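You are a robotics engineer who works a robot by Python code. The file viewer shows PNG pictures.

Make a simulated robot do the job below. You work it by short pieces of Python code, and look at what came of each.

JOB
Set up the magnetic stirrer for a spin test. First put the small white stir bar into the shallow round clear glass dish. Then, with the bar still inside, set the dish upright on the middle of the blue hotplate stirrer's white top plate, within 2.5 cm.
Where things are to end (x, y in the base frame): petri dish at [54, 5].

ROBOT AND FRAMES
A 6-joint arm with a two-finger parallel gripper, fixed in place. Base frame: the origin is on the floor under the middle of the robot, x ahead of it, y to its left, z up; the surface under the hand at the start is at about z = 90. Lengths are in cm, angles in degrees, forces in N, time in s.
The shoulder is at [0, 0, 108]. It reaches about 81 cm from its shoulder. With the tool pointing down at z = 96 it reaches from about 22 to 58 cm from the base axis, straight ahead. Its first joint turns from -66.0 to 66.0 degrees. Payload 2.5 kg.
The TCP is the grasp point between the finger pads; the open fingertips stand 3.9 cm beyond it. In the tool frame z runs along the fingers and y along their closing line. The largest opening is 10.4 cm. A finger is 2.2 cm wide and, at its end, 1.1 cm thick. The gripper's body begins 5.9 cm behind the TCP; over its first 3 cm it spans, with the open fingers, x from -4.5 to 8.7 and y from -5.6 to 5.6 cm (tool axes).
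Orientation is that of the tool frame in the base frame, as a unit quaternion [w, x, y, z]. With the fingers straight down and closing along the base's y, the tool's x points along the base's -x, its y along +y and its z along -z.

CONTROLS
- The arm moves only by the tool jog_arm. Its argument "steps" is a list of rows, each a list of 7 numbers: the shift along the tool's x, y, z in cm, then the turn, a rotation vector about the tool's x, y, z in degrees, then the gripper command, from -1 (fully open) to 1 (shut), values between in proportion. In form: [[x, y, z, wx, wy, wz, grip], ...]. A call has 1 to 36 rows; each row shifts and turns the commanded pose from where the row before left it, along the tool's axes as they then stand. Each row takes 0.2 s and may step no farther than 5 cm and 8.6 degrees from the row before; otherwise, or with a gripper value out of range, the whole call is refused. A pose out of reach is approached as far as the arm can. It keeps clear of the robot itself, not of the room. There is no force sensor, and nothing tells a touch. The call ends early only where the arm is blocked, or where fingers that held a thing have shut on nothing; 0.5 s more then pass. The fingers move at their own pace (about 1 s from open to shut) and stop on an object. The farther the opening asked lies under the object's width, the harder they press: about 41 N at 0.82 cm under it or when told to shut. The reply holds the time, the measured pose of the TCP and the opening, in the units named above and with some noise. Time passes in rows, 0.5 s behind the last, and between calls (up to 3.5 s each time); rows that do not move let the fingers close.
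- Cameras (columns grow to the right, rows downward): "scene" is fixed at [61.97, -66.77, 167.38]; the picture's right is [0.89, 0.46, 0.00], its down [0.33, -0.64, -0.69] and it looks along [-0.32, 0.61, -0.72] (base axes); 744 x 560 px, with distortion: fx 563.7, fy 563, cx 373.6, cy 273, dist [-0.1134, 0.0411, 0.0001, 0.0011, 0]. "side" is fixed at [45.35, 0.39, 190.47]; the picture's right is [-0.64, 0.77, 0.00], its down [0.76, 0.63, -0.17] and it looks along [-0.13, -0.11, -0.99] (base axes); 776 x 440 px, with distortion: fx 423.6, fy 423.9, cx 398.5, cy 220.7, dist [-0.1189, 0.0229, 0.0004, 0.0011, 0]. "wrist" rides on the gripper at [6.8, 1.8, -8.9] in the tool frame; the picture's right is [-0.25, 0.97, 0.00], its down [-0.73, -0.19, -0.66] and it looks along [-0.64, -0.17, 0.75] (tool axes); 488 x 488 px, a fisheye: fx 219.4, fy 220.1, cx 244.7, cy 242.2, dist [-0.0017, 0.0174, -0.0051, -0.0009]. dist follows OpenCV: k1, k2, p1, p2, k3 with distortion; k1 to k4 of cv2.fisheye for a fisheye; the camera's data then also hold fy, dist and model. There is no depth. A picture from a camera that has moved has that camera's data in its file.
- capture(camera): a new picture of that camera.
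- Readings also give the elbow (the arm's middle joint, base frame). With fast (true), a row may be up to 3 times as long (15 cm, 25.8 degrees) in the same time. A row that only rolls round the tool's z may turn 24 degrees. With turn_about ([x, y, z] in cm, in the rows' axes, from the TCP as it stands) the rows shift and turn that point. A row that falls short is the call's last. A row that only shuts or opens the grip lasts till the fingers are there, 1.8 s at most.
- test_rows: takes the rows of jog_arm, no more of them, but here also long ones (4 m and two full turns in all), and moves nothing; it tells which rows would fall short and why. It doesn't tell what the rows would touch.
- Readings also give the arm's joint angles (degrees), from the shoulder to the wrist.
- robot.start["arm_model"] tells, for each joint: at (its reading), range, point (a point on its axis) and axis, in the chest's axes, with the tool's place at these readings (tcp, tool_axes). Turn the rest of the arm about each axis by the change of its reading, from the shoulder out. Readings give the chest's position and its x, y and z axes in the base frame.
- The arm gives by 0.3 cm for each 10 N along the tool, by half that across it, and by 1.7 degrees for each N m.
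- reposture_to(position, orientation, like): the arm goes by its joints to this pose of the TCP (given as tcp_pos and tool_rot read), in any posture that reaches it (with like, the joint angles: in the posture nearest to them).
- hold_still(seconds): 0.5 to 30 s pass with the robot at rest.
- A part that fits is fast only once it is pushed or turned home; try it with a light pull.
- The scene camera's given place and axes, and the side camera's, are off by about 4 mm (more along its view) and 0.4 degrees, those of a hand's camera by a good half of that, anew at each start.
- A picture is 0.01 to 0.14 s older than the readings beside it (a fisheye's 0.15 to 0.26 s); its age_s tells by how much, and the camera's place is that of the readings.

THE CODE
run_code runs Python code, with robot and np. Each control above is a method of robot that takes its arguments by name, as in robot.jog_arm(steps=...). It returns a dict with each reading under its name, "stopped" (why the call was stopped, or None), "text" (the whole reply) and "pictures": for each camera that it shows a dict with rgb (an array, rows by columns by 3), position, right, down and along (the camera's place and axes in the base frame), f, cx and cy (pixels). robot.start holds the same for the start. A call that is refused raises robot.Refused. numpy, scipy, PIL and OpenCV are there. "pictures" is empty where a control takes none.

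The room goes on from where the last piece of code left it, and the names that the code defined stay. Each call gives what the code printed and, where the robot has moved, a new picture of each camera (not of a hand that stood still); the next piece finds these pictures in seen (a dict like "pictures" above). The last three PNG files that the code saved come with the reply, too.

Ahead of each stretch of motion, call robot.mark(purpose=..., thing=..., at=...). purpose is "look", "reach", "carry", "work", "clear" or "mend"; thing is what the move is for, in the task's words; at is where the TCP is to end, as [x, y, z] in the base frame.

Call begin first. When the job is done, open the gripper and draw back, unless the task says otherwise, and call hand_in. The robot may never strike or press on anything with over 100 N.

Request:
begin()

```text
The code runs in /workdir/runs/start0.
clock: 0.0
tcp_pos: [33.08, -18.0, 121.59]
tool_rot: [0.0, 0.0, 1.0, 0.0]
width: 10.41
joint angles: [28.5, 14.0, 0.0, 75.3, -35.7, 110.4, -64.2]
elbow: [9.32, -5.27, 139.15]
chest position: [0.01, -0.13, 107.96]
chest axes: [[1.0, 0.0, 0.0], [0.0, 1.0, 0.0], [0.0, 0.0, 1.0]]
at 0 s; pictures: scene, wrist, side
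```

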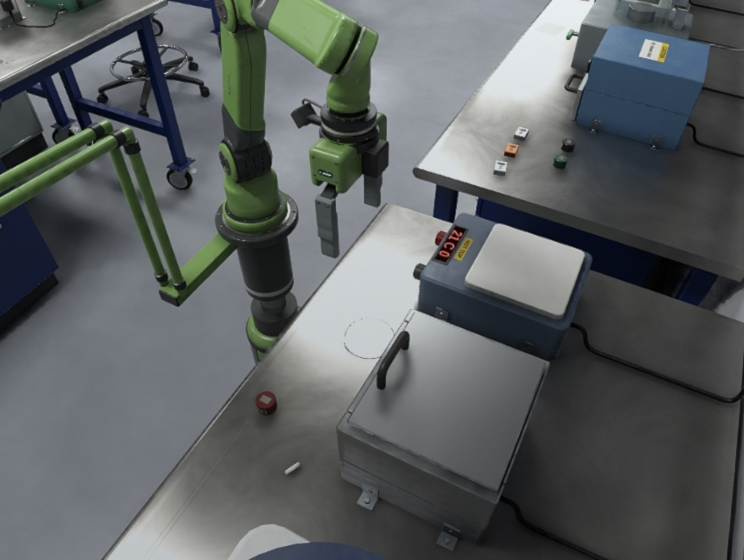

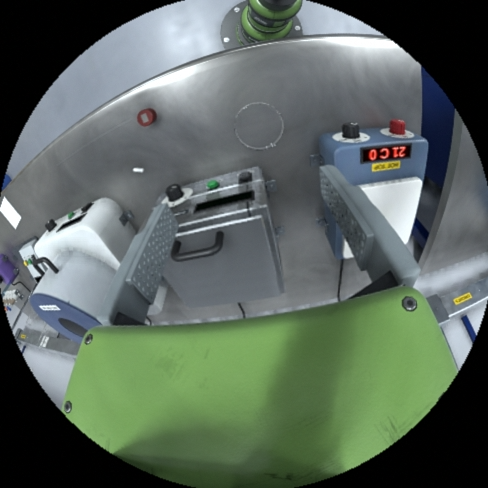

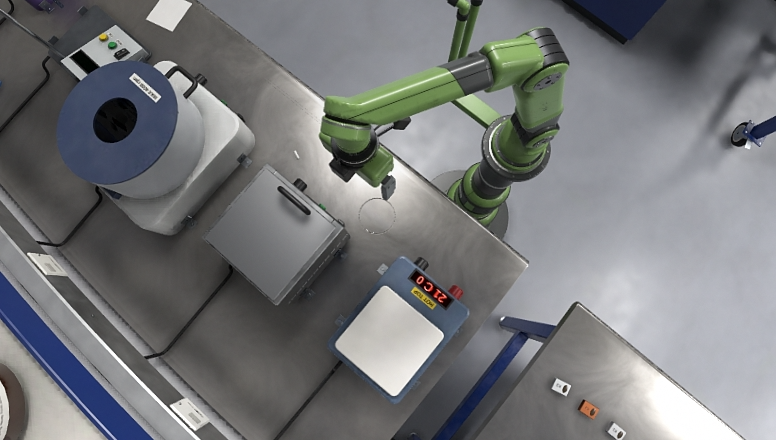

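```python
import cv2
from PIL import Image
S=robot.start
print({k:v for k,v in S.items() if k not in('pictures',)})
for n,p in S['pictures'].items():
    print(n,{k:v for k,v in p.items() if k!='rgb'})
def crop(p,box,name,s=6):
    x0,y0,x1,y1=box
    im=Image.fromarray(p['rgb'][y0:y1,x0:x1]).resize(((x1-x0)*s,(y1-y0)*s),Image.BICUBIC)
    im.save(name)
P=S['pictures']
crop(P['scene'],(240,290,440,500),'a.png',5)
crop(P['side'],(270,130,480,300),'b.png',5)
crop(P['wrist'],(110,80,310,240),'c.png',5)
```

```text
{'stopped': None, 'text': 'clock: 0.0\ntcp_pos: [33.08, -18.0, 121.59]\ntool_rot: [0.0, 0.0, 1.0, 0.0]\nwidth: 10.41\njoint angles: [28.5, 14.0, 0.0, 75.3, -35.7, 110.4, -64.2]\nelbow: [9.32, -5.27, 139.15]\nchest position: [0.01, -0.13, 107.96]\nchest axes: [[1.0, 0.0, 0.0], [0.0, 1.0, 0.0], [0.0, 0.0, 1.0]]', 'clock': 0.0, 'tcp_pos': [33.08, -18.0, 121.59], 'tool_rot': [0.0, 0.0, 1.0, 0.0], 'width': 10.41, 'joint angles': [28.5, 14.0, 0.0, 75.3, -35.7, 110.4, -64.2], 'elbow': [9.32, -5.27, 139.15], 'chest position': [0.01, -0.13, 107.96], 'chest axes': [[1.0, 0.0, 0.0], [0.0, 1.0, 0.0], [0.0, 0.0, 1.0]], 'arm_model': {'at': [28.5, 14.05, 0.0, 75.33, -35.7, 110.35, -64.18], 'range': [[-64.0, 64.0], [-84.0, 118.0], [0.0, 0.0], [2.0, 147.0], [-164.0, 164.0], [-164.0, 164.0], [-172.0, 172.0]], 'point': [[0.0, 0.0, -11.5], [0.0, 0.0, 0.0], [2.11, -1.15, 9.6], [9.37, -5.09, 31.35], [16.94, -9.2, 34.18], [33.07, -17.96, 34.38], [33.08, -17.96, 27.98]], 'axis': [[0.0, 0.0, -1.0], [0.4771, 0.8788, 0.0], [0.0, 0.0, 0.0], [0.4771, 0.8788, 0.0], [0.8788, -0.4771, 0.0109], [0.7799, 0.3767, -0.4999], [0.0003, 0.0001, -1.0]], 'slides': [False, False, False, False, False, False, False], 'tcp': [33.08, -17.95, 13.53], 'tool_axes': [[-1.0, 0.0005, -0.0003], [0.0005, 1.0, 0.0001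], [0.0003, 0.0001, -1.0]]}}
scene {'position': array([ 61.97, -66.77, 167.38]), 'right': array([0.8855, 0.4646, 0.    ]), 'down': array([ 0.3345, -0.6375, -0.694 ]), 'along': array([-0.3224,  0.6146, -0.7199]), 'f': 563.7, 'cx': 373.6, 'cy': 273.0, 'fy': 563.0, 'dist': array([-1.134e-01,  4.110e-02,  1.000e-04,  1.100e-03,  0.000e+00]), 'model': 'radial', 'age_s': 0.112}
wrist {'position': array([ 26.23, -16.11, 130.49]), 'right': array([0.2529, 0.9675, 0.0013]), 'down': array([ 0.7292, -0.1915,  0.657 ]), 'along': array([ 0.6358, -0.1652, -0.7538]), 'f': 219.4, 'cx': 244.7, 'cy': 242.2, 'fy': 220.1, 'dist': array([-0.0017,  0.0174, -0.0051, -0.0009]), 'model': 'fisheye', 'age_s': 0.189}
side {'position': array([ 45.35,   0.39, 190.47]), 'right': array([-0.6404,  0.7681,  0.    ]), 'down': array([ 0.7567,  0.6309, -0.1715]), 'along': array([-0.1318, -0.1099, -0.9852]), 'f': 423.6, 'cx': 398.5, 'cy': 220.7, 'fy': 423.9, 'dist': array([-0.1189,  0.0229,  0.0004,  0.0011,  0.    ]), 'model': 'radial', 'age_s': 0.108}
at 0 s; pictures: a.png, b.png, c.png
```

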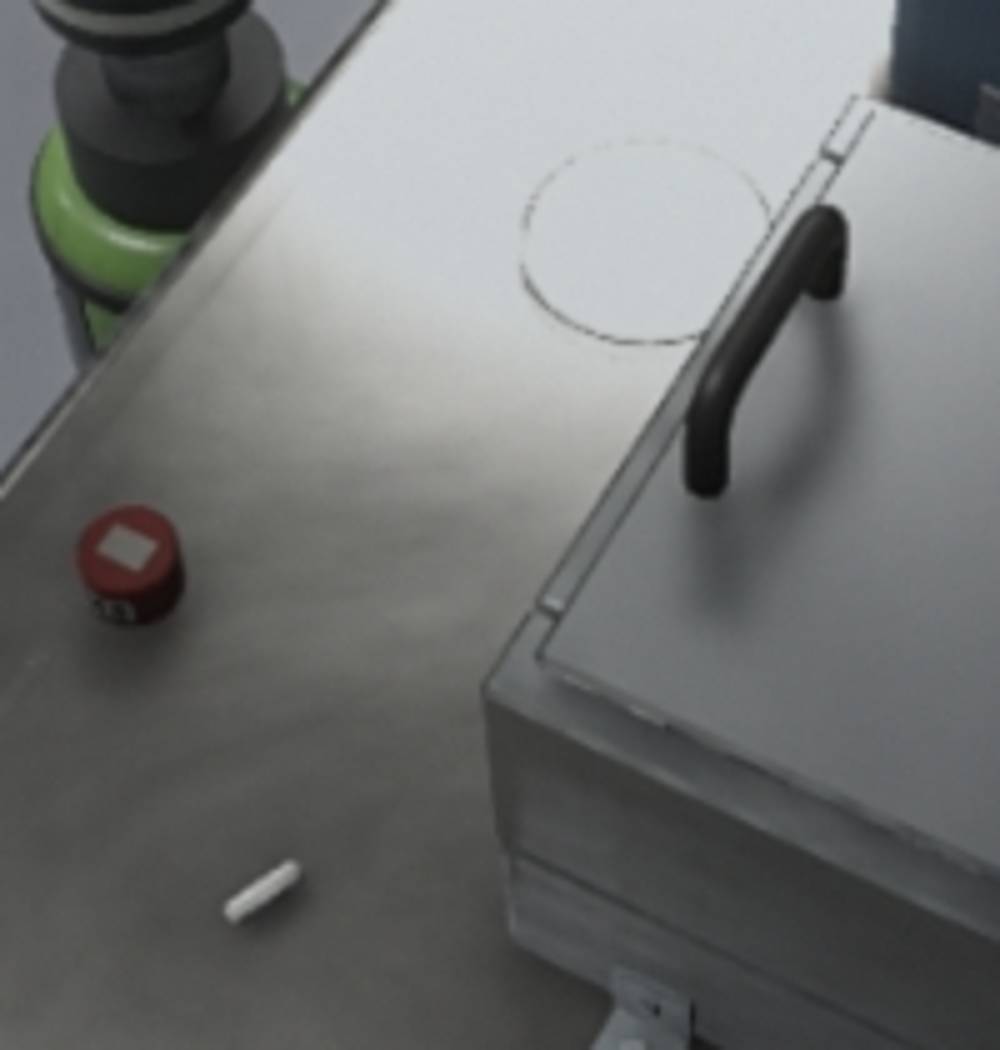

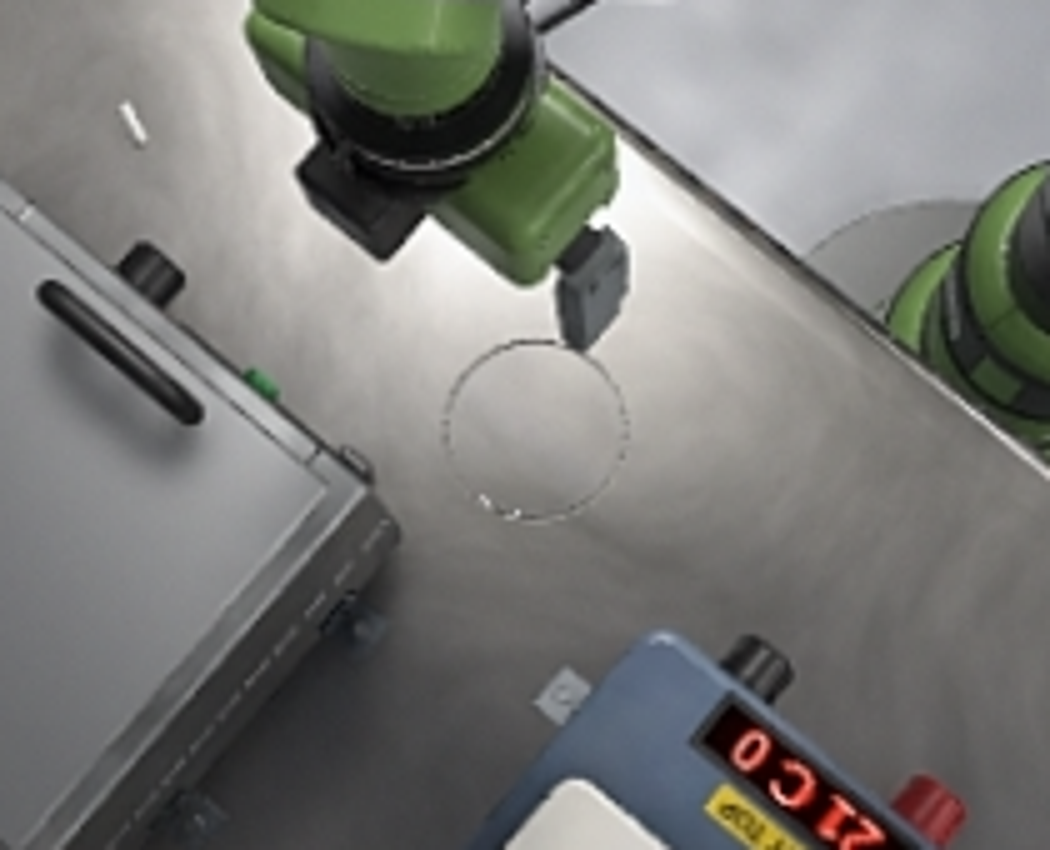

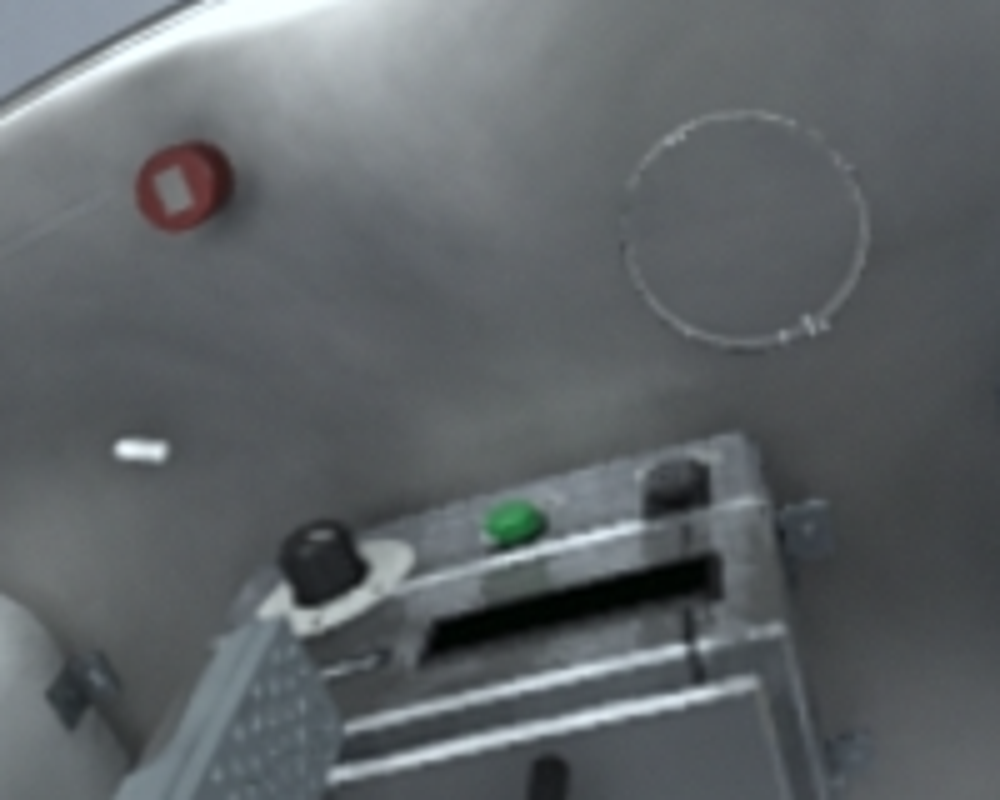

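```python
from scipy.spatial.transform import Rotation as Rot
from scipy.optimize import least_squares
def Kof(p): return np.array([[p['f'],0,p['cx']],[0,p['fy'],p['cy']],[0,0,1.]])
def Rc(p):
    M=np.array([p['right'],p['down'],p['along']],float).T
    u,_,v=np.linalg.svd(M); return u@v
def ray(p,uv):
    a=np.array(uv,float).reshape(-1,1,2)
    if p['model']=='fisheye': n=cv2.fisheye.undistortPoints(a,Kof(p),np.array(p['dist'],float))
    else: n=cv2.undistortPointsIter(a,Kof(p),np.array(p['dist'],float),None,None,(3,100,1e-9))
    n=n.reshape(-1,2); d=np.c_[n,np.ones(len(n))]@Rc(p).T
    d/=np.linalg.norm(d,axis=1)[:,None]
    return d if np.ndim(uv)>1 else d[0]
def proj(p,X):
    X0=np.array(X,float); Xc=(X0.reshape(-1,3)-p['position'])@Rc(p)
    if p['model']=='fisheye':
        r=np.hypot(Xc[:,0],Xc[:,1]); th=np.arctan2(r,Xc[:,2]); k=p['dist']
        td=th*(1+k[0]*th**2+k[1]*th**4+k[2]*th**6+k[3]*th**8)
        uv=np.c_[p['f']*td*Xc[:,0]/r+p['cx'],p['fy']*td*Xc[:,1]/r+p['cy']]
    else:
        uv=cv2.projectPoints(Xc,np.zeros(3),np.zeros(3),Kof(p),np.array(p['dist'],float))[0].reshape(-1,2)
    return uv if X0.ndim>1 else uv[0]
def onz(p,uv,z):
    d=ray(p,uv); o=np.array(p['position'])
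    t=(z-o[2])/d[...,2]
    return o+d*t[...,None]
def tri(obs):
    A=np.zeros((3,3));b=np.zeros(3)
    for p,uv in obs:
        d=ray(p,uv);M=np.eye(3)-np.outer(d,d);A+=M;b+=M@p['position']
    X=np.linalg.solve(A,b)
    return X.round(2),[ (proj(p,X)-uv).round(1) for p,uv in obs]
def c2(o,s,uv): return (o[0]+(uv[0]+.5)/s-.5,o[1]+(uv[1]+.5)/s-.5)
sc,sd,wr=P['scene'],P['side'],P['wrist']
A=lambda u,v:c2((240,290),5,(u,v));B=lambda u,v:c2((270,130),5,(u,v));C=lambda u,v:c2((110,80),5,(u,v))
print('bar',tri([(sc,A(263,890)),(sd,B(133,123)),(wr,C(141,450))]))
print('bar e1',tri([(sc,A(228,914)),(sd,B(124,103)),(wr,C(115,448))]))
print('bar e2',tri([(sc,A(298,867)),(sd,B(143,143)),(wr,C(167,452))]))
for z in (90,90.4):
    print(z,onz(sc,A(263,890),z),onz(sd,B(133,123),z),onz(wr,C(141,450),z))
    print(onz(sc,A(228,914),z),onz(sc,A(298,867),z))
print('dish',tri([(sc,A(647,242)),(sd,B(536,431)),(wr,C(745,230))]))
print('red',tri([(sc,A(128,548)),(wr,C(173,189))]))
crop(sc,(400,190,610,370),'a.png',5)
crop(sd,(310,240,490,420),'b.png',5)
crop(sd,(190,140,370,320),'c.png',5)
```

```text
bar (array([ 35.28, -41.1 ,  90.57]), [array([-0. ,  0.2]), array([ 0.2, -0.5]), array([0.4, 0.3])])
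bar e1 (array([ 34.78, -42.19,  90.55]), [array([-0.1,  0.2]), array([ 0.2, -0.5]), array([0.6, 0.4])])
bar e2 (array([ 35.77, -40.01,  90.55]), [array([-0.1,  0.1]), array([ 0.1, -0.3]), array([0.4, 0.2])])
90 [ 35.06842634 -40.87741317  90.        ] [ 35.3453261  -41.29414102  90.        ] [ 35.30252627 -41.5143222   90.        ]
[ 34.57988164 -41.98024146  90.        ] [ 35.57932555 -39.79032925  90.        ]
90.4 [ 35.20748849 -41.01125957  90.4       ] [ 35.38515759 -41.12818445  90.4       ] [ 35.21289895 -41.26335335  90.4       ]
[ 34.72146923 -42.10838702  90.4       ] [ 35.71574671 -39.92979512  90.4       ]
dish (array([ 34.24, -15.51,  90.88]), [array([0.2, 0.5]), array([ 0.4, -0.8]), array([0.7, 0.6])])
red (array([ 25.99, -34.23,  92.19]), [array([-0.5, -0.1]), array([0.3, 0.2])])
at 0 s; pictures: a.png, b.png, c.png
```

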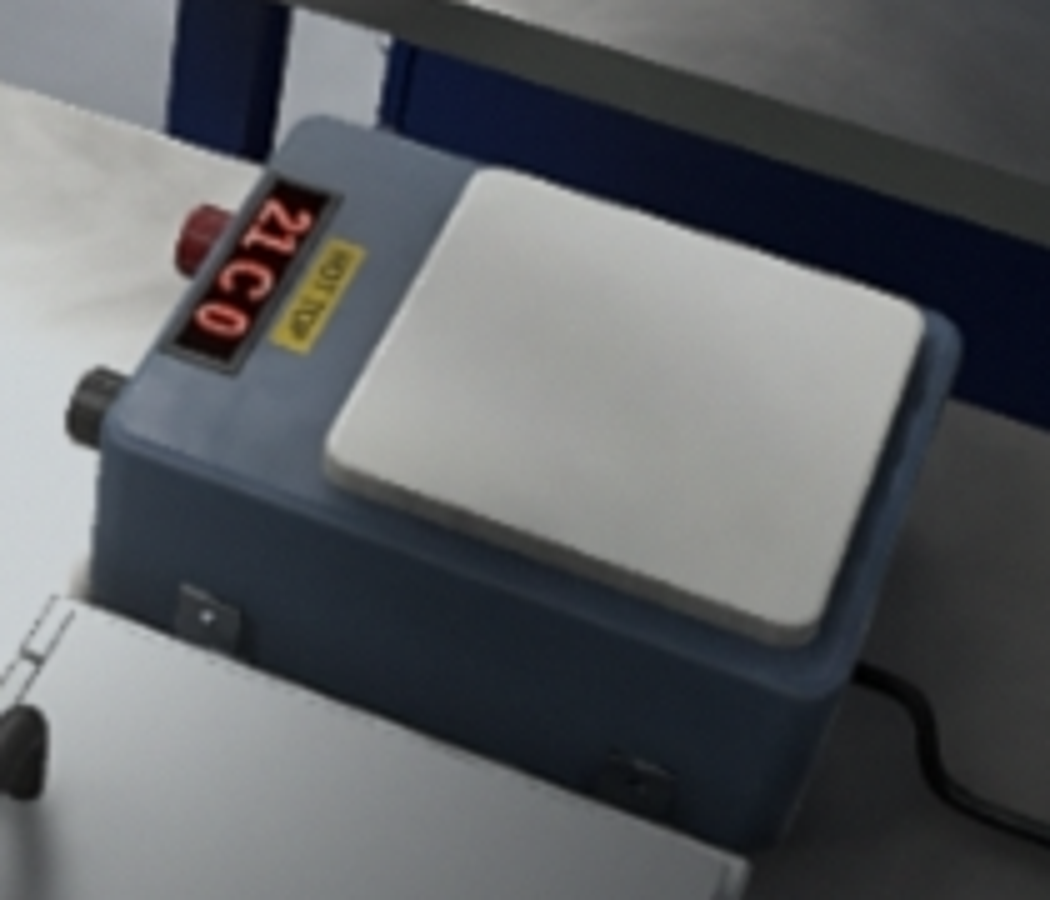

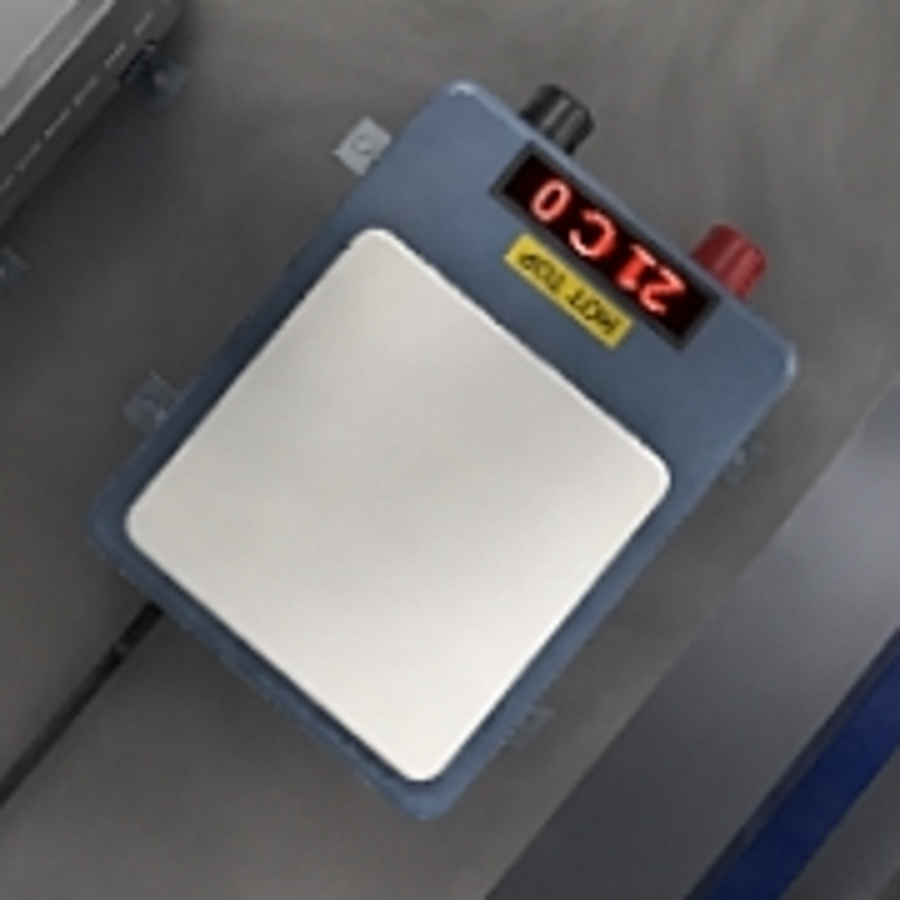

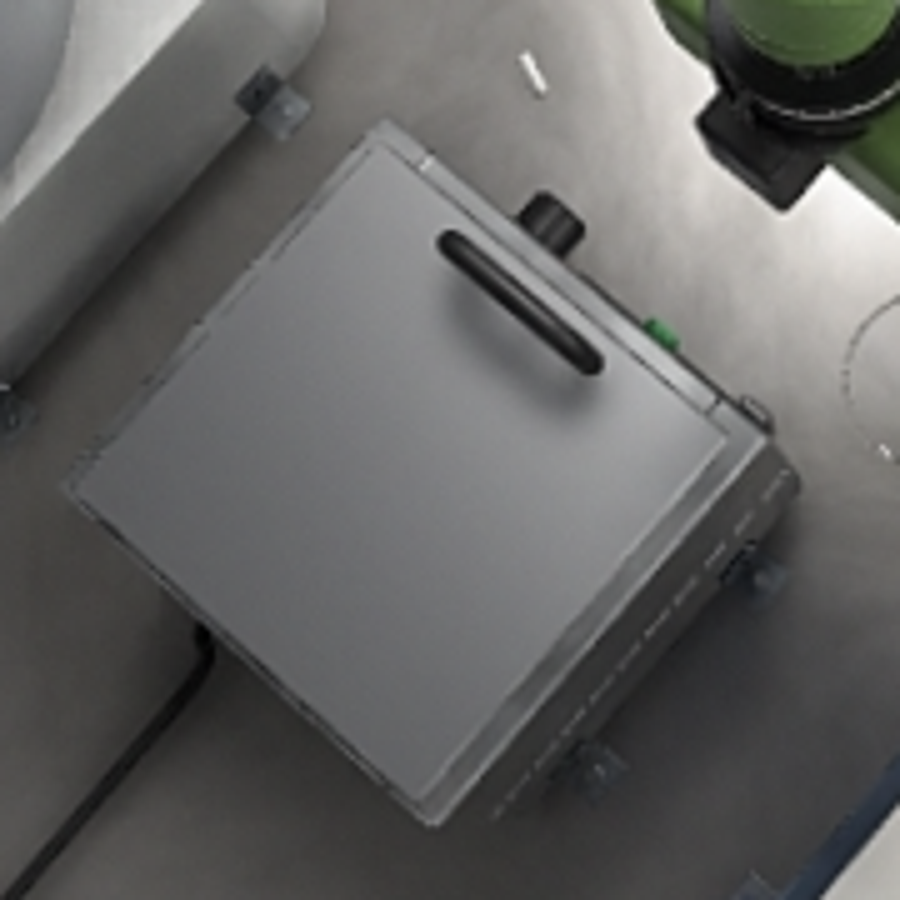

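```python
A2=lambda u,v:c2((400,190),5,(u,v));B2=lambda u,v:c2((310,240),5,(u,v));B3=lambda u,v:c2((190,140),5,(u,v))
# plate virtual corners
pc=[]
for a,b in [((317,458),(374,217)),((482,158),(682,480)),((935,306),(422,793)),((804,640),(114,524))]:
    r=tri([(sc,A2(*a)),(sd,B2(*b))]);print('plate',r);pc.append(r[0])
print(np.mean(pc,0))
print('knob blk',tri([(sc,A2(92,405)),(sd,B2(560,115)),(wr,(351,130))]))
print('knob red',tri([(sc,A2(200,240)),(sd,B2(732,258)),(wr,(397,127))]))
print('hot top',tri([(sc,A2(318,297)),(sd,B2(569,291)),(wr,(386,166))]))
print('box c1',tri([(sc,A(483,687)),(sd,B3(385,120))]))
print('box c2',tri([(sc,A(855,96)),(sd,B3(768,437)),(wr,C(783,627))]))
print('box c3',tri([(sc,(549,362)),(sd,B3(433,828))]))
print('handle',tri([(sc,A(706,405)),(sd,B3(450,240))]),tri([(sc,A(822,222)),(sd,B3(592,365))]))
print('knob box',tri([(wr,C(320,555)),(sd,B3(555,218))]))
print('green',tri([(wr,C(513,521)),(sd,B3(662,334))]))
print('bracket',tri([(wr,C(808,530)),(sd,B3(765,580))]))
print('bracket',tri([(wr,C(95,680)),(sd,B3(286,112))]))
crop(sc,(335,308,405,370),'a.png',14)
crop(sd,(350,190,405,245),'b.png',16)
crop(wr,(225,92,295,160),'c.png',14)
```

```text
plate (array([45.47, -3.44, 99.3 ]), [array([-0.1, -0. ]), array([-0. ,  0.1])])
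plate (array([45.5 , 13.57, 99.44]), [array([0.6, 0.1]), array([ 0.2, -0.5])])
plate (array([62.38, 13.37, 99.61]), [array([0.2, 0. ]), array([ 0.1, -0.2])])
plate (array([62.22, -3.58, 99.3 ]), [array([0.9, 0.1]), array([ 0.3, -0.6])])
[53.8925  4.98   99.4125]
knob blk (array([36.47, -0.25, 94.71]), [array([ 1.8, -0.4]), array([-0.1, -0.7]), array([-0.5, -1. ])])
knob red (array([36.52,  9.66, 94.7 ]), [array([ 1.9, -0.1]), array([-0.5, -0.9]), array([ 0.1, -1.3])])
hot top (array([42.5 ,  4.91, 98.4 ]), [array([ 0.7, -0.3]), array([-0.2, -0.2]), array([-0.2, -0.6])])
box c1 (array([ 42.27, -38.76, 104.82]), [array([1.3, 0.3]), array([ 0.3, -0.7])])
box c2 (array([ 42.12, -17.15, 104.72]), [array([ 0.6, -0. ]), array([-0.2, -0.4]), array([ 0.2, -0.4])])
box c3 (array([ 62.83, -17.07, 104.73]), [array([0.8, 0.1]), array([ 0.3, -0.4])])
handle (array([ 44.46, -31.33, 108.94]), [array([0.6, 0.1]), array([ 0.2, -0.3])]) (array([ 44.36, -23.9 , 107.7 ]), [array([2. , 0.4]), array([ 0.6, -1.3])])
knob box (array([ 40.45, -33.49,  95.11]), [array([-0.3,  0. ]), array([0.1, 0.2])])
green (array([ 41.33, -26.  ,  95.01]), [array([ 0.1, -0. ]), array([-0., -0.])])
bracket (array([ 46.95, -15.76,  89.92]), [array([ 0.5, -0.3]), array([-0.4, -0.2])])
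bracket (array([ 44.78, -49.62,  90.44]), [array([0.5, 0. ]), array([-0.1, -0.5])])
at 0 s; pictures: a.png, b.png, c.png
```

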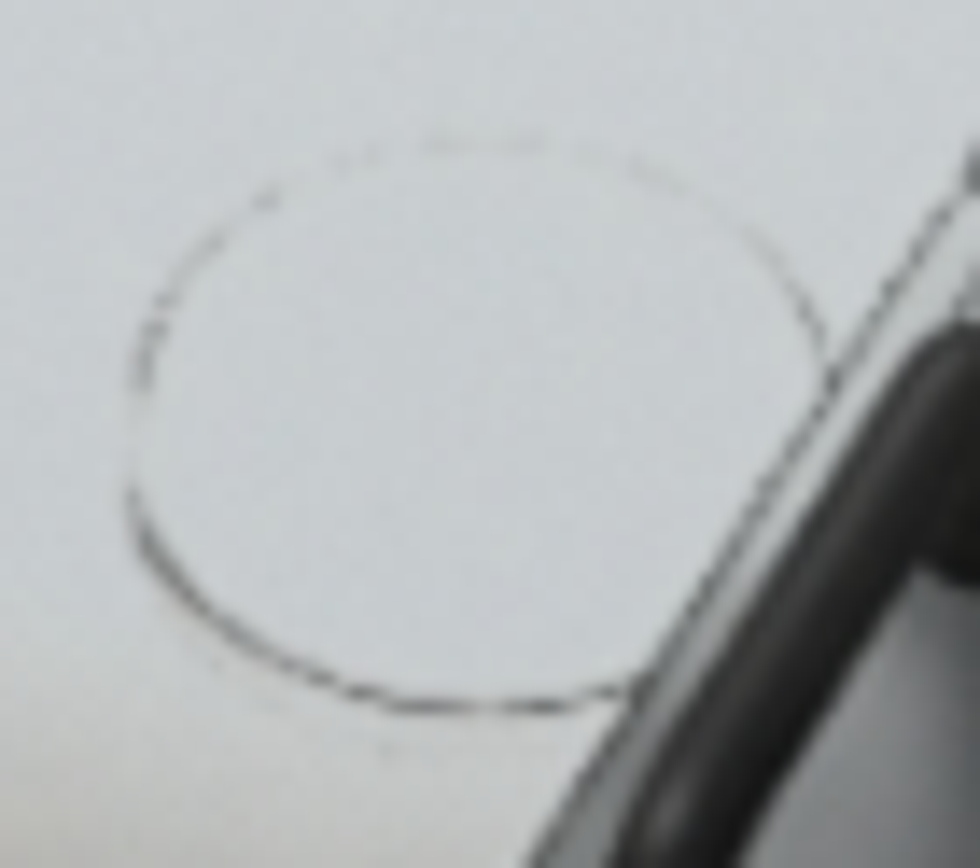

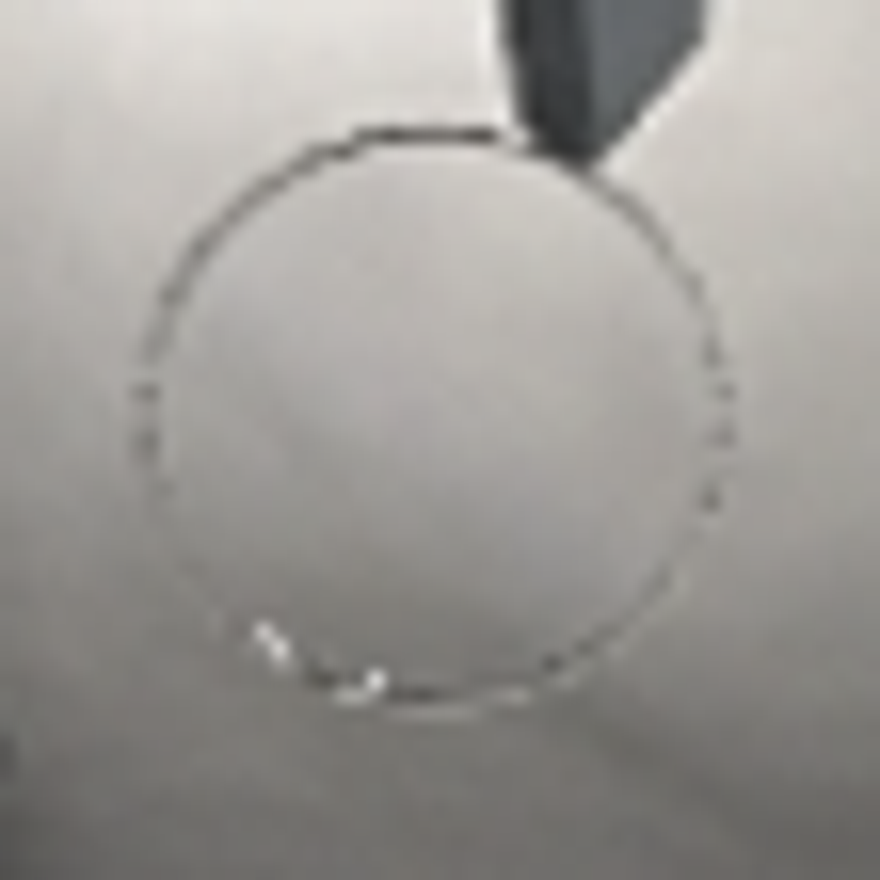

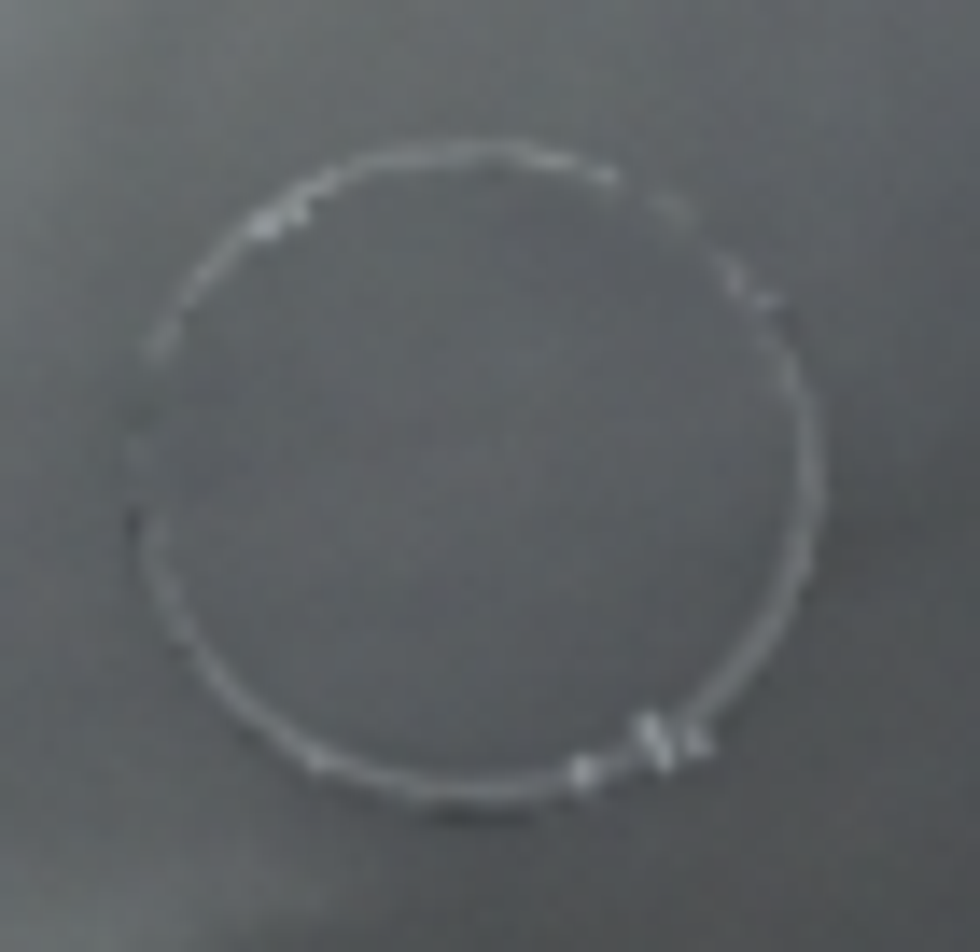

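```python
rim={'scene':[c2((335,308),14,q) for q in [(145,370),(160,310),(268,200),(450,143),(520,143),(650,172),(800,295),(130,500),(170,578),(240,638),(330,686),(420,708),(540,708),(610,694)]],
'side':[c2((350,190),16,q) for q in [(420,134),(330,153),(240,207),(178,290),(146,390),(146,443),(330,682),(420,700),(550,668),(710,498),(722,437),(722,388),(697,290),(645,218)]],
'wrist':[c2((225,92),14,q) for q in [(470,152),(550,160),(606,177),(735,278),(790,380),(812,480),(790,600),(730,690),(580,773),(470,793),(318,760),(220,685),(152,560),(160,345),(205,275),(330,185)]]}
def fitc(pts):
    r=least_squares(lambda x:np.hypot(*(pts[:,:2]-x[:2]).T)-x[2],[*pts[:,:2].mean(0),4]);return r.x.round(2),r.fun.std().round(3)
for z in (90,90.5,91,91.5,92):
    print(z,[fitc(onz(P[n],rim[n],z)) for n in rim])
import inspect
print([m for m in dir(robot) if not m.startswith('_')])
crop(sc,(278,455,308,482),'a.png',25)
crop(sc,(280,80,410,270),'b.png',5)
```

```text
90 [(array([ 33.79, -14.73,   4.4 ]), np.float64(0.051)), (array([ 34.28, -15.7 ,   4.35]), np.float64(0.03)), (array([ 34.32, -15.62,   4.36]), np.float64(0.045))]
90.5 [(array([ 33.97, -15.06,   4.37]), np.float64(0.051)), (array([ 34.34, -15.62,   4.33]), np.float64(0.029)), (array([ 34.22, -15.62,   4.3 ]), np.float64(0.045))]
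91 [(array([ 34.16, -15.4 ,   4.34]), np.float64(0.051)), (array([ 34.39, -15.54,   4.31]), np.float64(0.029)), (array([ 34.12, -15.63,   4.25]), np.float64(0.044))]
91.5 [(array([ 34.34, -15.74,   4.31]), np.float64(0.05)), (array([ 34.45, -15.46,   4.29]), np.float64(0.029)), (array([ 34.02, -15.64,   4.2 ]), np.float64(0.044))]
92 [(array([ 34.52, -16.07,   4.29]), np.float64(0.05)), (array([ 34.5 , -15.38,   4.27]), np.float64(0.029)), (array([ 33.92, -15.64,   4.14]), np.float64(0.043))]
['Refused', 'start']
at 0 s; pictures: a.png, b.png
```

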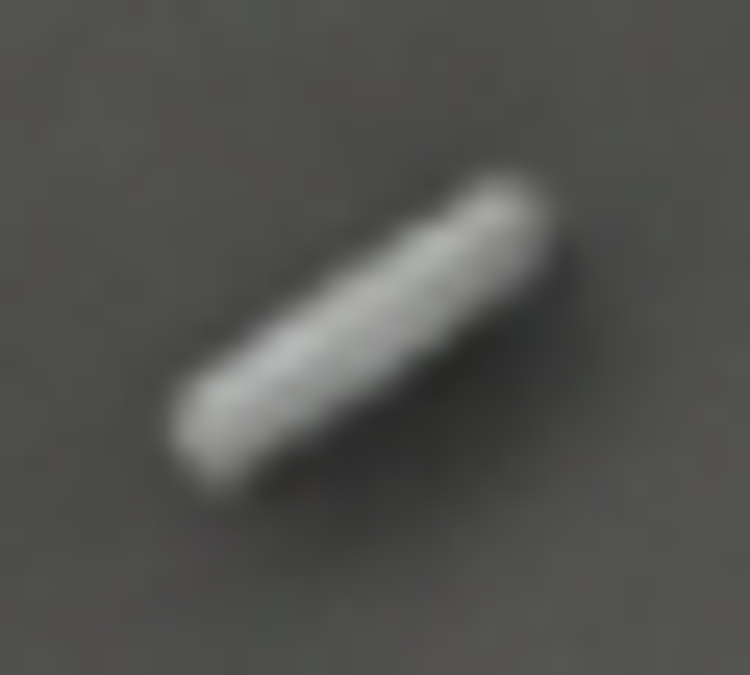

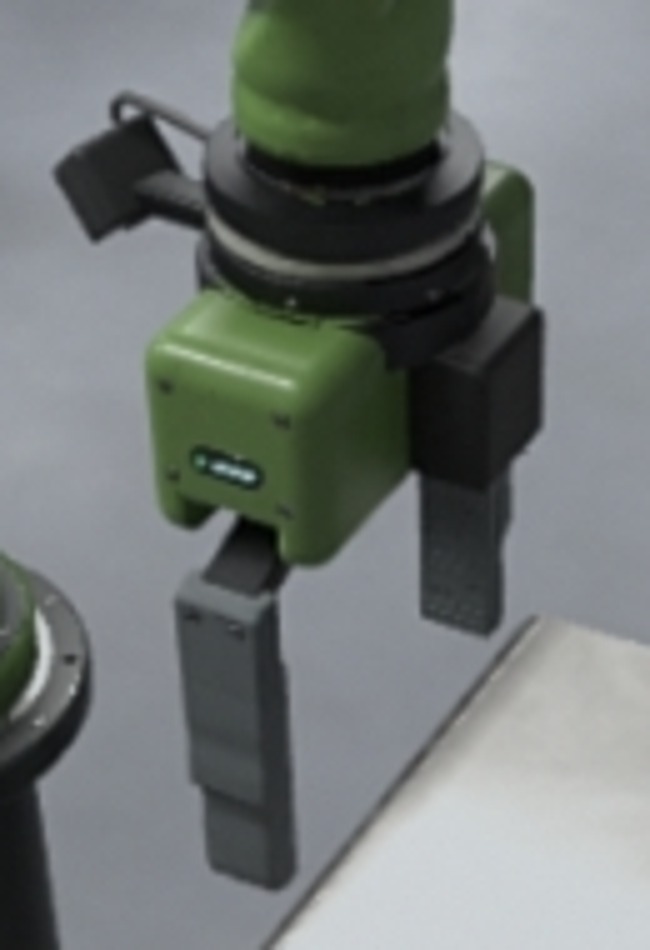

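```python
R0=np.diag([-1.,1,-1])
def Ryaw(a): return Rot.from_euler('z',a,degrees=True).as_matrix()@R0
def Rq(q): return Rot.from_quat([q[1],q[2],q[3],q[0]]).as_matrix()
def overlay(p,box,name,s,lines,col=(255,0,0)):
    x0,y0,x1,y1=box
    im=np.array(Image.fromarray(p['rgb'][y0:y1,x0:x1]).resize(((x1-x0)*s,(y1-y0)*s),Image.BICUBIC))
    for L in lines:
        uv=(proj(p,np.array(L))-[x0,y0]+.5)*s-.5
        cv2.polylines(im,[np.round(uv*16).astype(np.int32)],False,col,1,cv2.LINE_AA,4)
    Image.fromarray(im).save(name)
def fingers(r,tip=3.9):
    T=np.array(r['tcp_pos']);R=Rq(r['tool_rot']);w=r['width']/2;L=[]
    for s in(1,-1):
        L.append(T+np.array([[1.1,s*w,tip],[-1.1,s*w,tip],[-1.1,s*(w+1.1),tip],[1.1,s*(w+1.1),tip],[1.1,s*w,tip],[1.1,s*w,tip-2]])@R.T)
    return L
def body(r):
    T=np.array(r['tcp_pos']);R=Rq(r['tool_rot'])
    return [T+np.array([[2.8,5.6,-5.9],[-2.8,5.6,-5.9],[-2.8,-5.6,-5.9],[2.8,-5.6,-5.9],[2.8,5.6,-5.9]])@R.T]
overlay(sc,(280,80,410,270),'a.png',5,fingers(S)+body(S))
overlay(wr,(90,140,430,340),'b.png',3,fingers(S))
overlay(sd,(310,110,420,210),'c.png',8,fingers(S)+body(S))
def g_of(w): return float(np.clip(1-2*w/10.4,-1,1))
cmd={'p':np.array(S['tcp_pos'],float),'R':R0.copy()}
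def mkrows(poses,c=None):
    c=c or cmd; p,R=c['p'].copy(),c['R'].copy(); rows=[]
    for q,Q,w in poses:
        q=np.array(q,float)
        rows.append([*map(float,R.T@(q-p)),*map(float,Rot.from_matrix(R.T@Q).as_rotvec(degrees=True)),g_of(w)]);p,R=q,Q
    return rows
def go(poses):
    r=robot.jog_arm(steps=mkrows(poses))
    cmd['p']=np.array(poses[-1][0],float);cmd['R']=poses[-1][1]
    print(r['text'],'| stopped:',r['stopped']);return r
def ease(t): return t*t*(3-2*t)
def bez(Pts,t):
    Pts=np.array(Pts,float)
    while len(Pts)>1: Pts=Pts[:-1]*(1-t)+Pts[1:]*t
    return Pts[0]
def path(Pts,n,y0,y1,w0,w1,yf=(0,1),wf=(0,1)):
    ts=np.linspace(0,1,400);X=np.array([bez(Pts,t) for t in ts]);s=np.r_[0,np.cumsum(np.linalg.norm(np.diff(X,axis=0),axis=1))]
    out=[]
    for i in range(1,n+1):
        u=i/n;t=np.interp(ease(u)*s[-1],s,ts)
        fy=ease(np.clip((u-yf[0])/(yf[1]-yf[0]),0,1));fw=np.clip((u-wf[0])/(wf[1]-wf[0]),0,1)
        out.append((bez(Pts,t),Ryaw(y0+(y1-y0)*fy),w0+(w1-w0)*fw))
    return out
p1=path([cmd['p'],[33.8,-32,118],[35.25,-41.1,112],[35.25,-41.1,100.2]],15,0,65.5,10.4,3.0,yf=(0,.9),wf=(0,.7))
rows=mkrows(p1);print(np.round(rows,2))
print(robot.test_rows(steps=rows)['text'])
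print(robot.test_rows(steps=mkrows([p1[-1],([35.25,-41.1,94],Ryaw(65.5),3),([35.25,-41.1,102],Ryaw(65.5),3),([34.25,-15.5,100],Ryaw(0),3),([34.25,-15.5,94],Ryaw(0),3),([34.25,-15.5,110],Ryaw(0),3),([54,5,110],Ryaw(0),3),([54,5,103],Ryaw(0),3),([54,5,116],Ryaw(0),3)]))['text'])
```

```text
[[-0.02 -0.42  0.11  0.    0.   -1.02 -0.86]
 [-0.04 -1.19  0.32  0.    0.   -2.86 -0.73]
 [ 0.01 -1.83  0.53  0.    0.   -4.38 -0.59]
 [ 0.18 -2.32  0.76  0.    0.   -5.58 -0.46]
 [ 0.45 -2.66  1.02  0.    0.   -6.46 -0.32]
 [ 0.77 -2.79  1.32  0.    0.   -7.01 -0.19]
 [ 1.09 -2.72  1.67  0.    0.   -7.25 -0.05]
 [ 1.31 -2.42  2.05  0.    0.   -7.17  0.08]
 [ 1.35 -1.93  2.41  0.    0.   -6.78  0.22]
 [ 1.17 -1.34  2.64  0.    0.   -6.06  0.36]
 [ 0.83 -0.78  2.64  0.    0.   -5.02  0.42]
 [ 0.47 -0.37  2.38  0.    0.   -3.66  0.42]
 [ 0.2  -0.14  1.89  0.    0.   -1.98  0.42]
 [ 0.05 -0.03  1.23  0.    0.   -0.26  0.42]
 [ 0.   -0.    0.44  0.    0.    0.    0.42]]
every row is in reach
would fall short: row 9 (row 9: the arm is stretched; short by 1.5 cm and 1.0 degrees; no clear posture reaches the last pose from here; it does with the tool turned by [21.0, -21.0, 0.0] degrees about the base axes)
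at 0 s; pictures: scene, wrist, side, a.png, b.png, c.png
```

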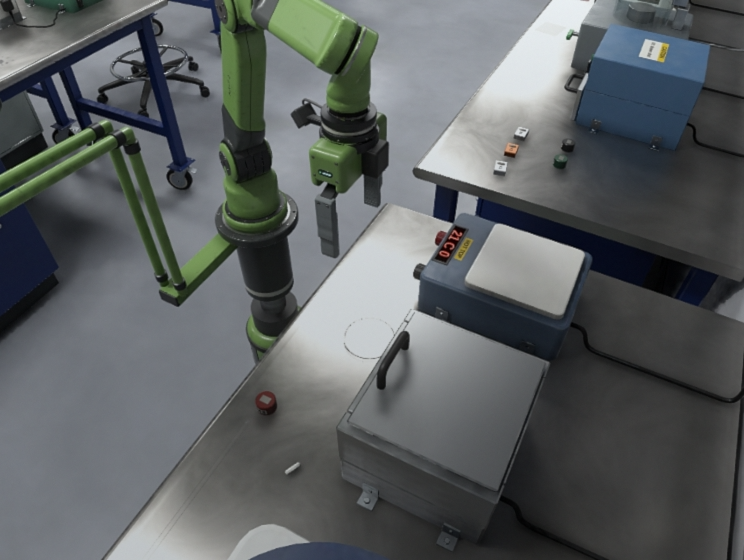

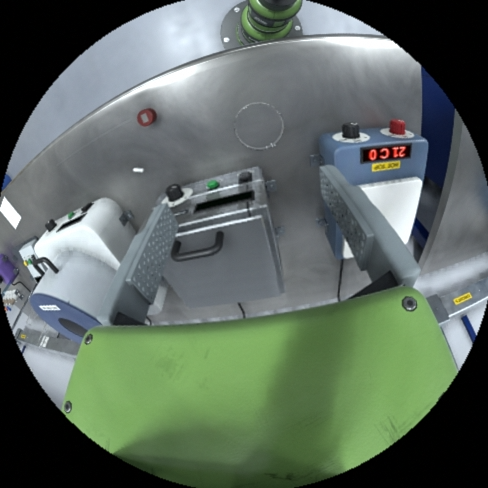

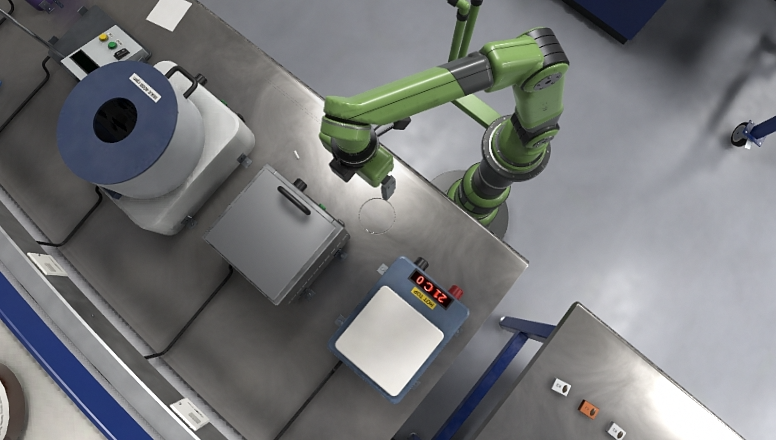

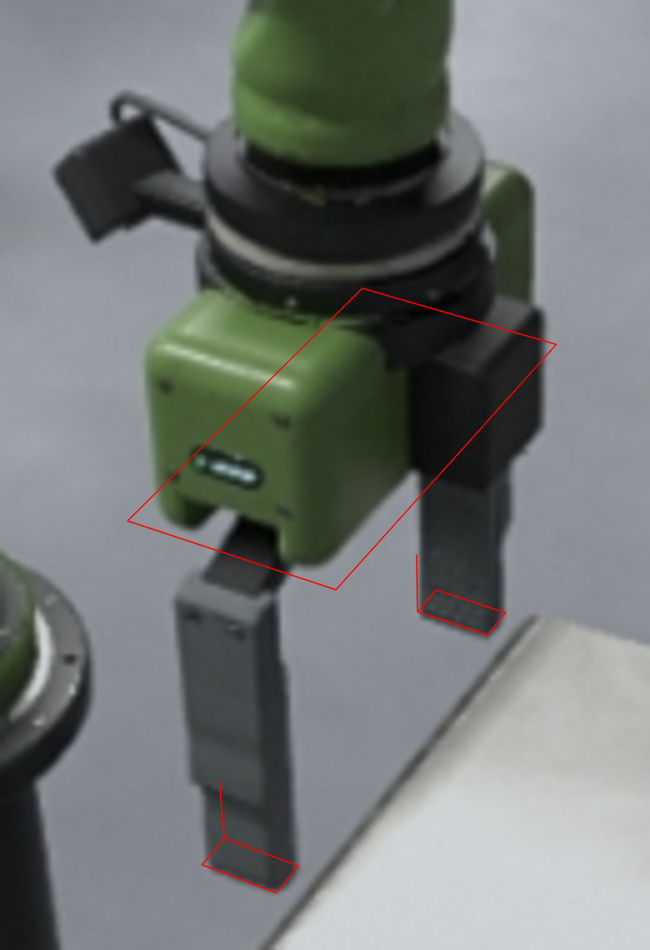

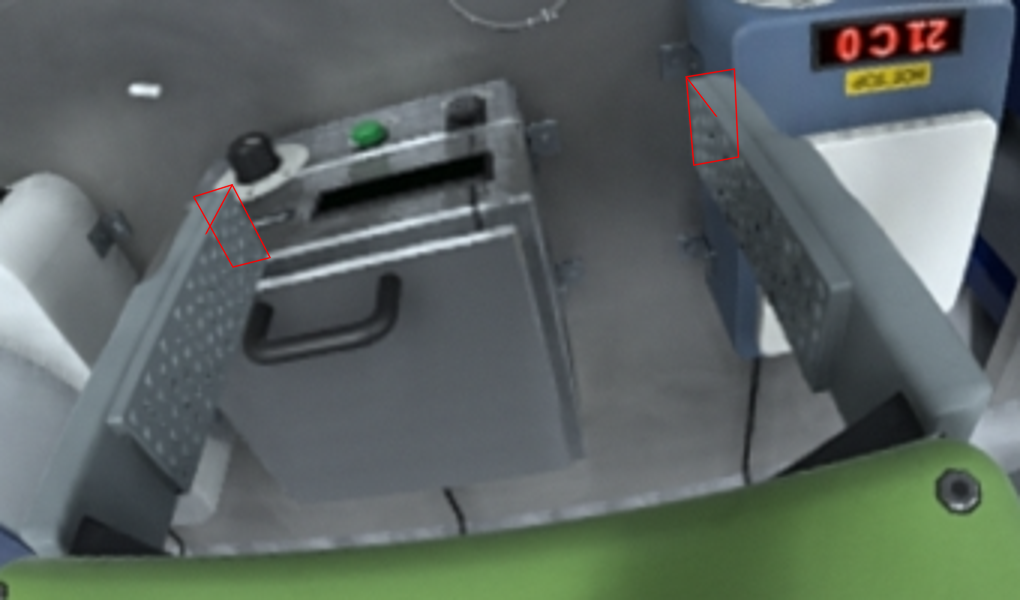

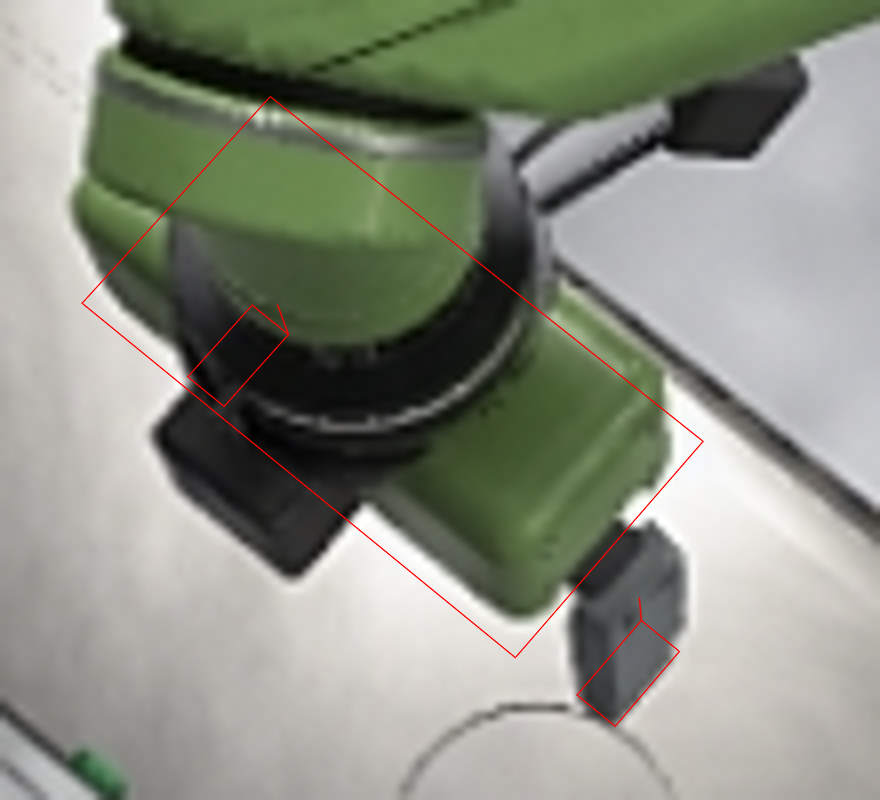

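```python
robot.mark(purpose='reach',thing='stir bar',at=[35.25,-41.1,94.3])
r1=go(p1)
```

```text
clock: 3.4
tcp_pos: [35.26, -41.01, 100.21]
tool_rot: [0.001, -0.541, 0.841, 0.002]
width: 2.98
joint angles: [49.3, 51.7, 0.0, 55.2, -25.4, 87.2, -140.3]
elbow: [17.84, -20.94, 126.59]
joints allow a turn about the tool's z of: [310.0, -30.0]
chest position: [0.01, -0.13, 107.96]
chest axes: [[1.0, 0.0, 0.0], [0.0, 1.0, 0.0], [0.0, 0.0, 1.0]] | stopped: None
at 3 s; pictures: scene, wrist, side
```

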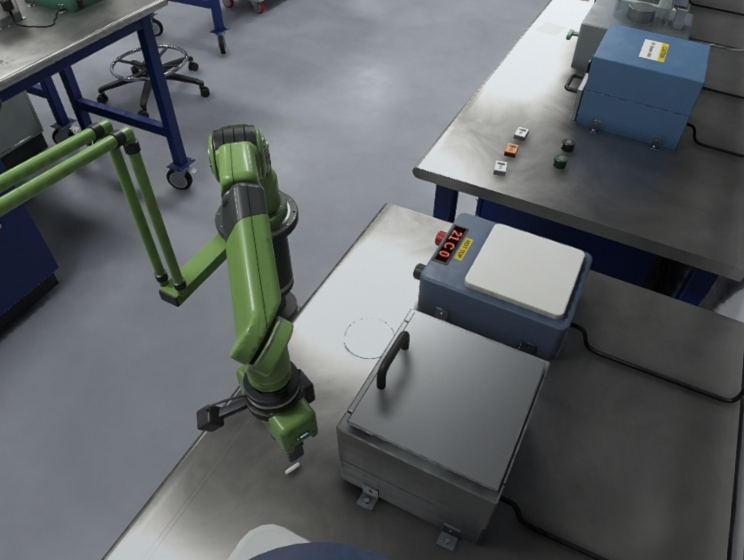

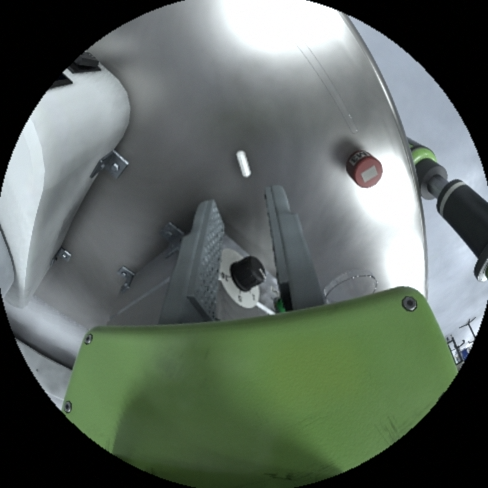

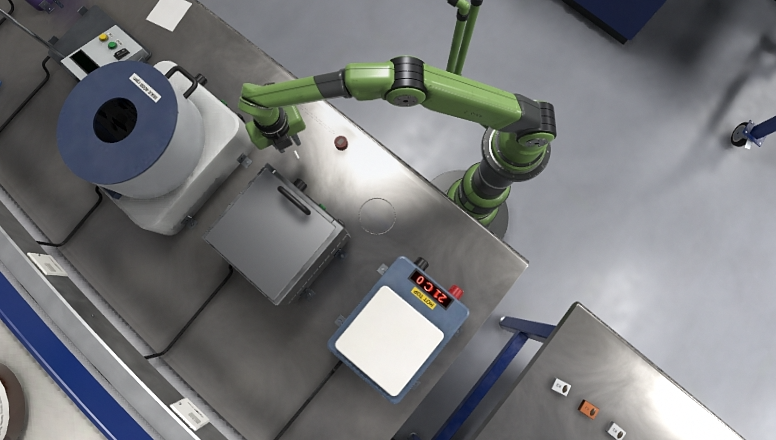

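```python
P1=dict(seen)
print({k:v for k,v in P1['wrist'].items() if k!='rgb'})
overlay(P1['wrist'],(180,135,320,260),'a.png',7,fingers(r1)+[[[34.78,-42.19,90.4],[35.77,-40.01,90.4]]])
overlay(P1['scene'],(255,390,355,490),'b.png',9,fingers(r1))
overlay(P1['side'],(250,110,350,190),'c.png',9,fingers(r1))
```

```text
{'position': array([ 30.81, -46.44, 109.22]), 'right': array([-0.7763,  0.6302,  0.0022]), 'down': array([0.4753, 0.5832, 0.6588]), 'along': array([ 0.414 ,  0.5126, -0.7523]), 'f': 219.4, 'cx': 244.7, 'cy': 242.2, 'fy': 220.1, 'dist': array([-0.0017,  0.0174, -0.0051, -0.0009]), 'model': 'fisheye', 'age_s': 0.199}
at 3 s; pictures: a.png, b.png, c.png
```

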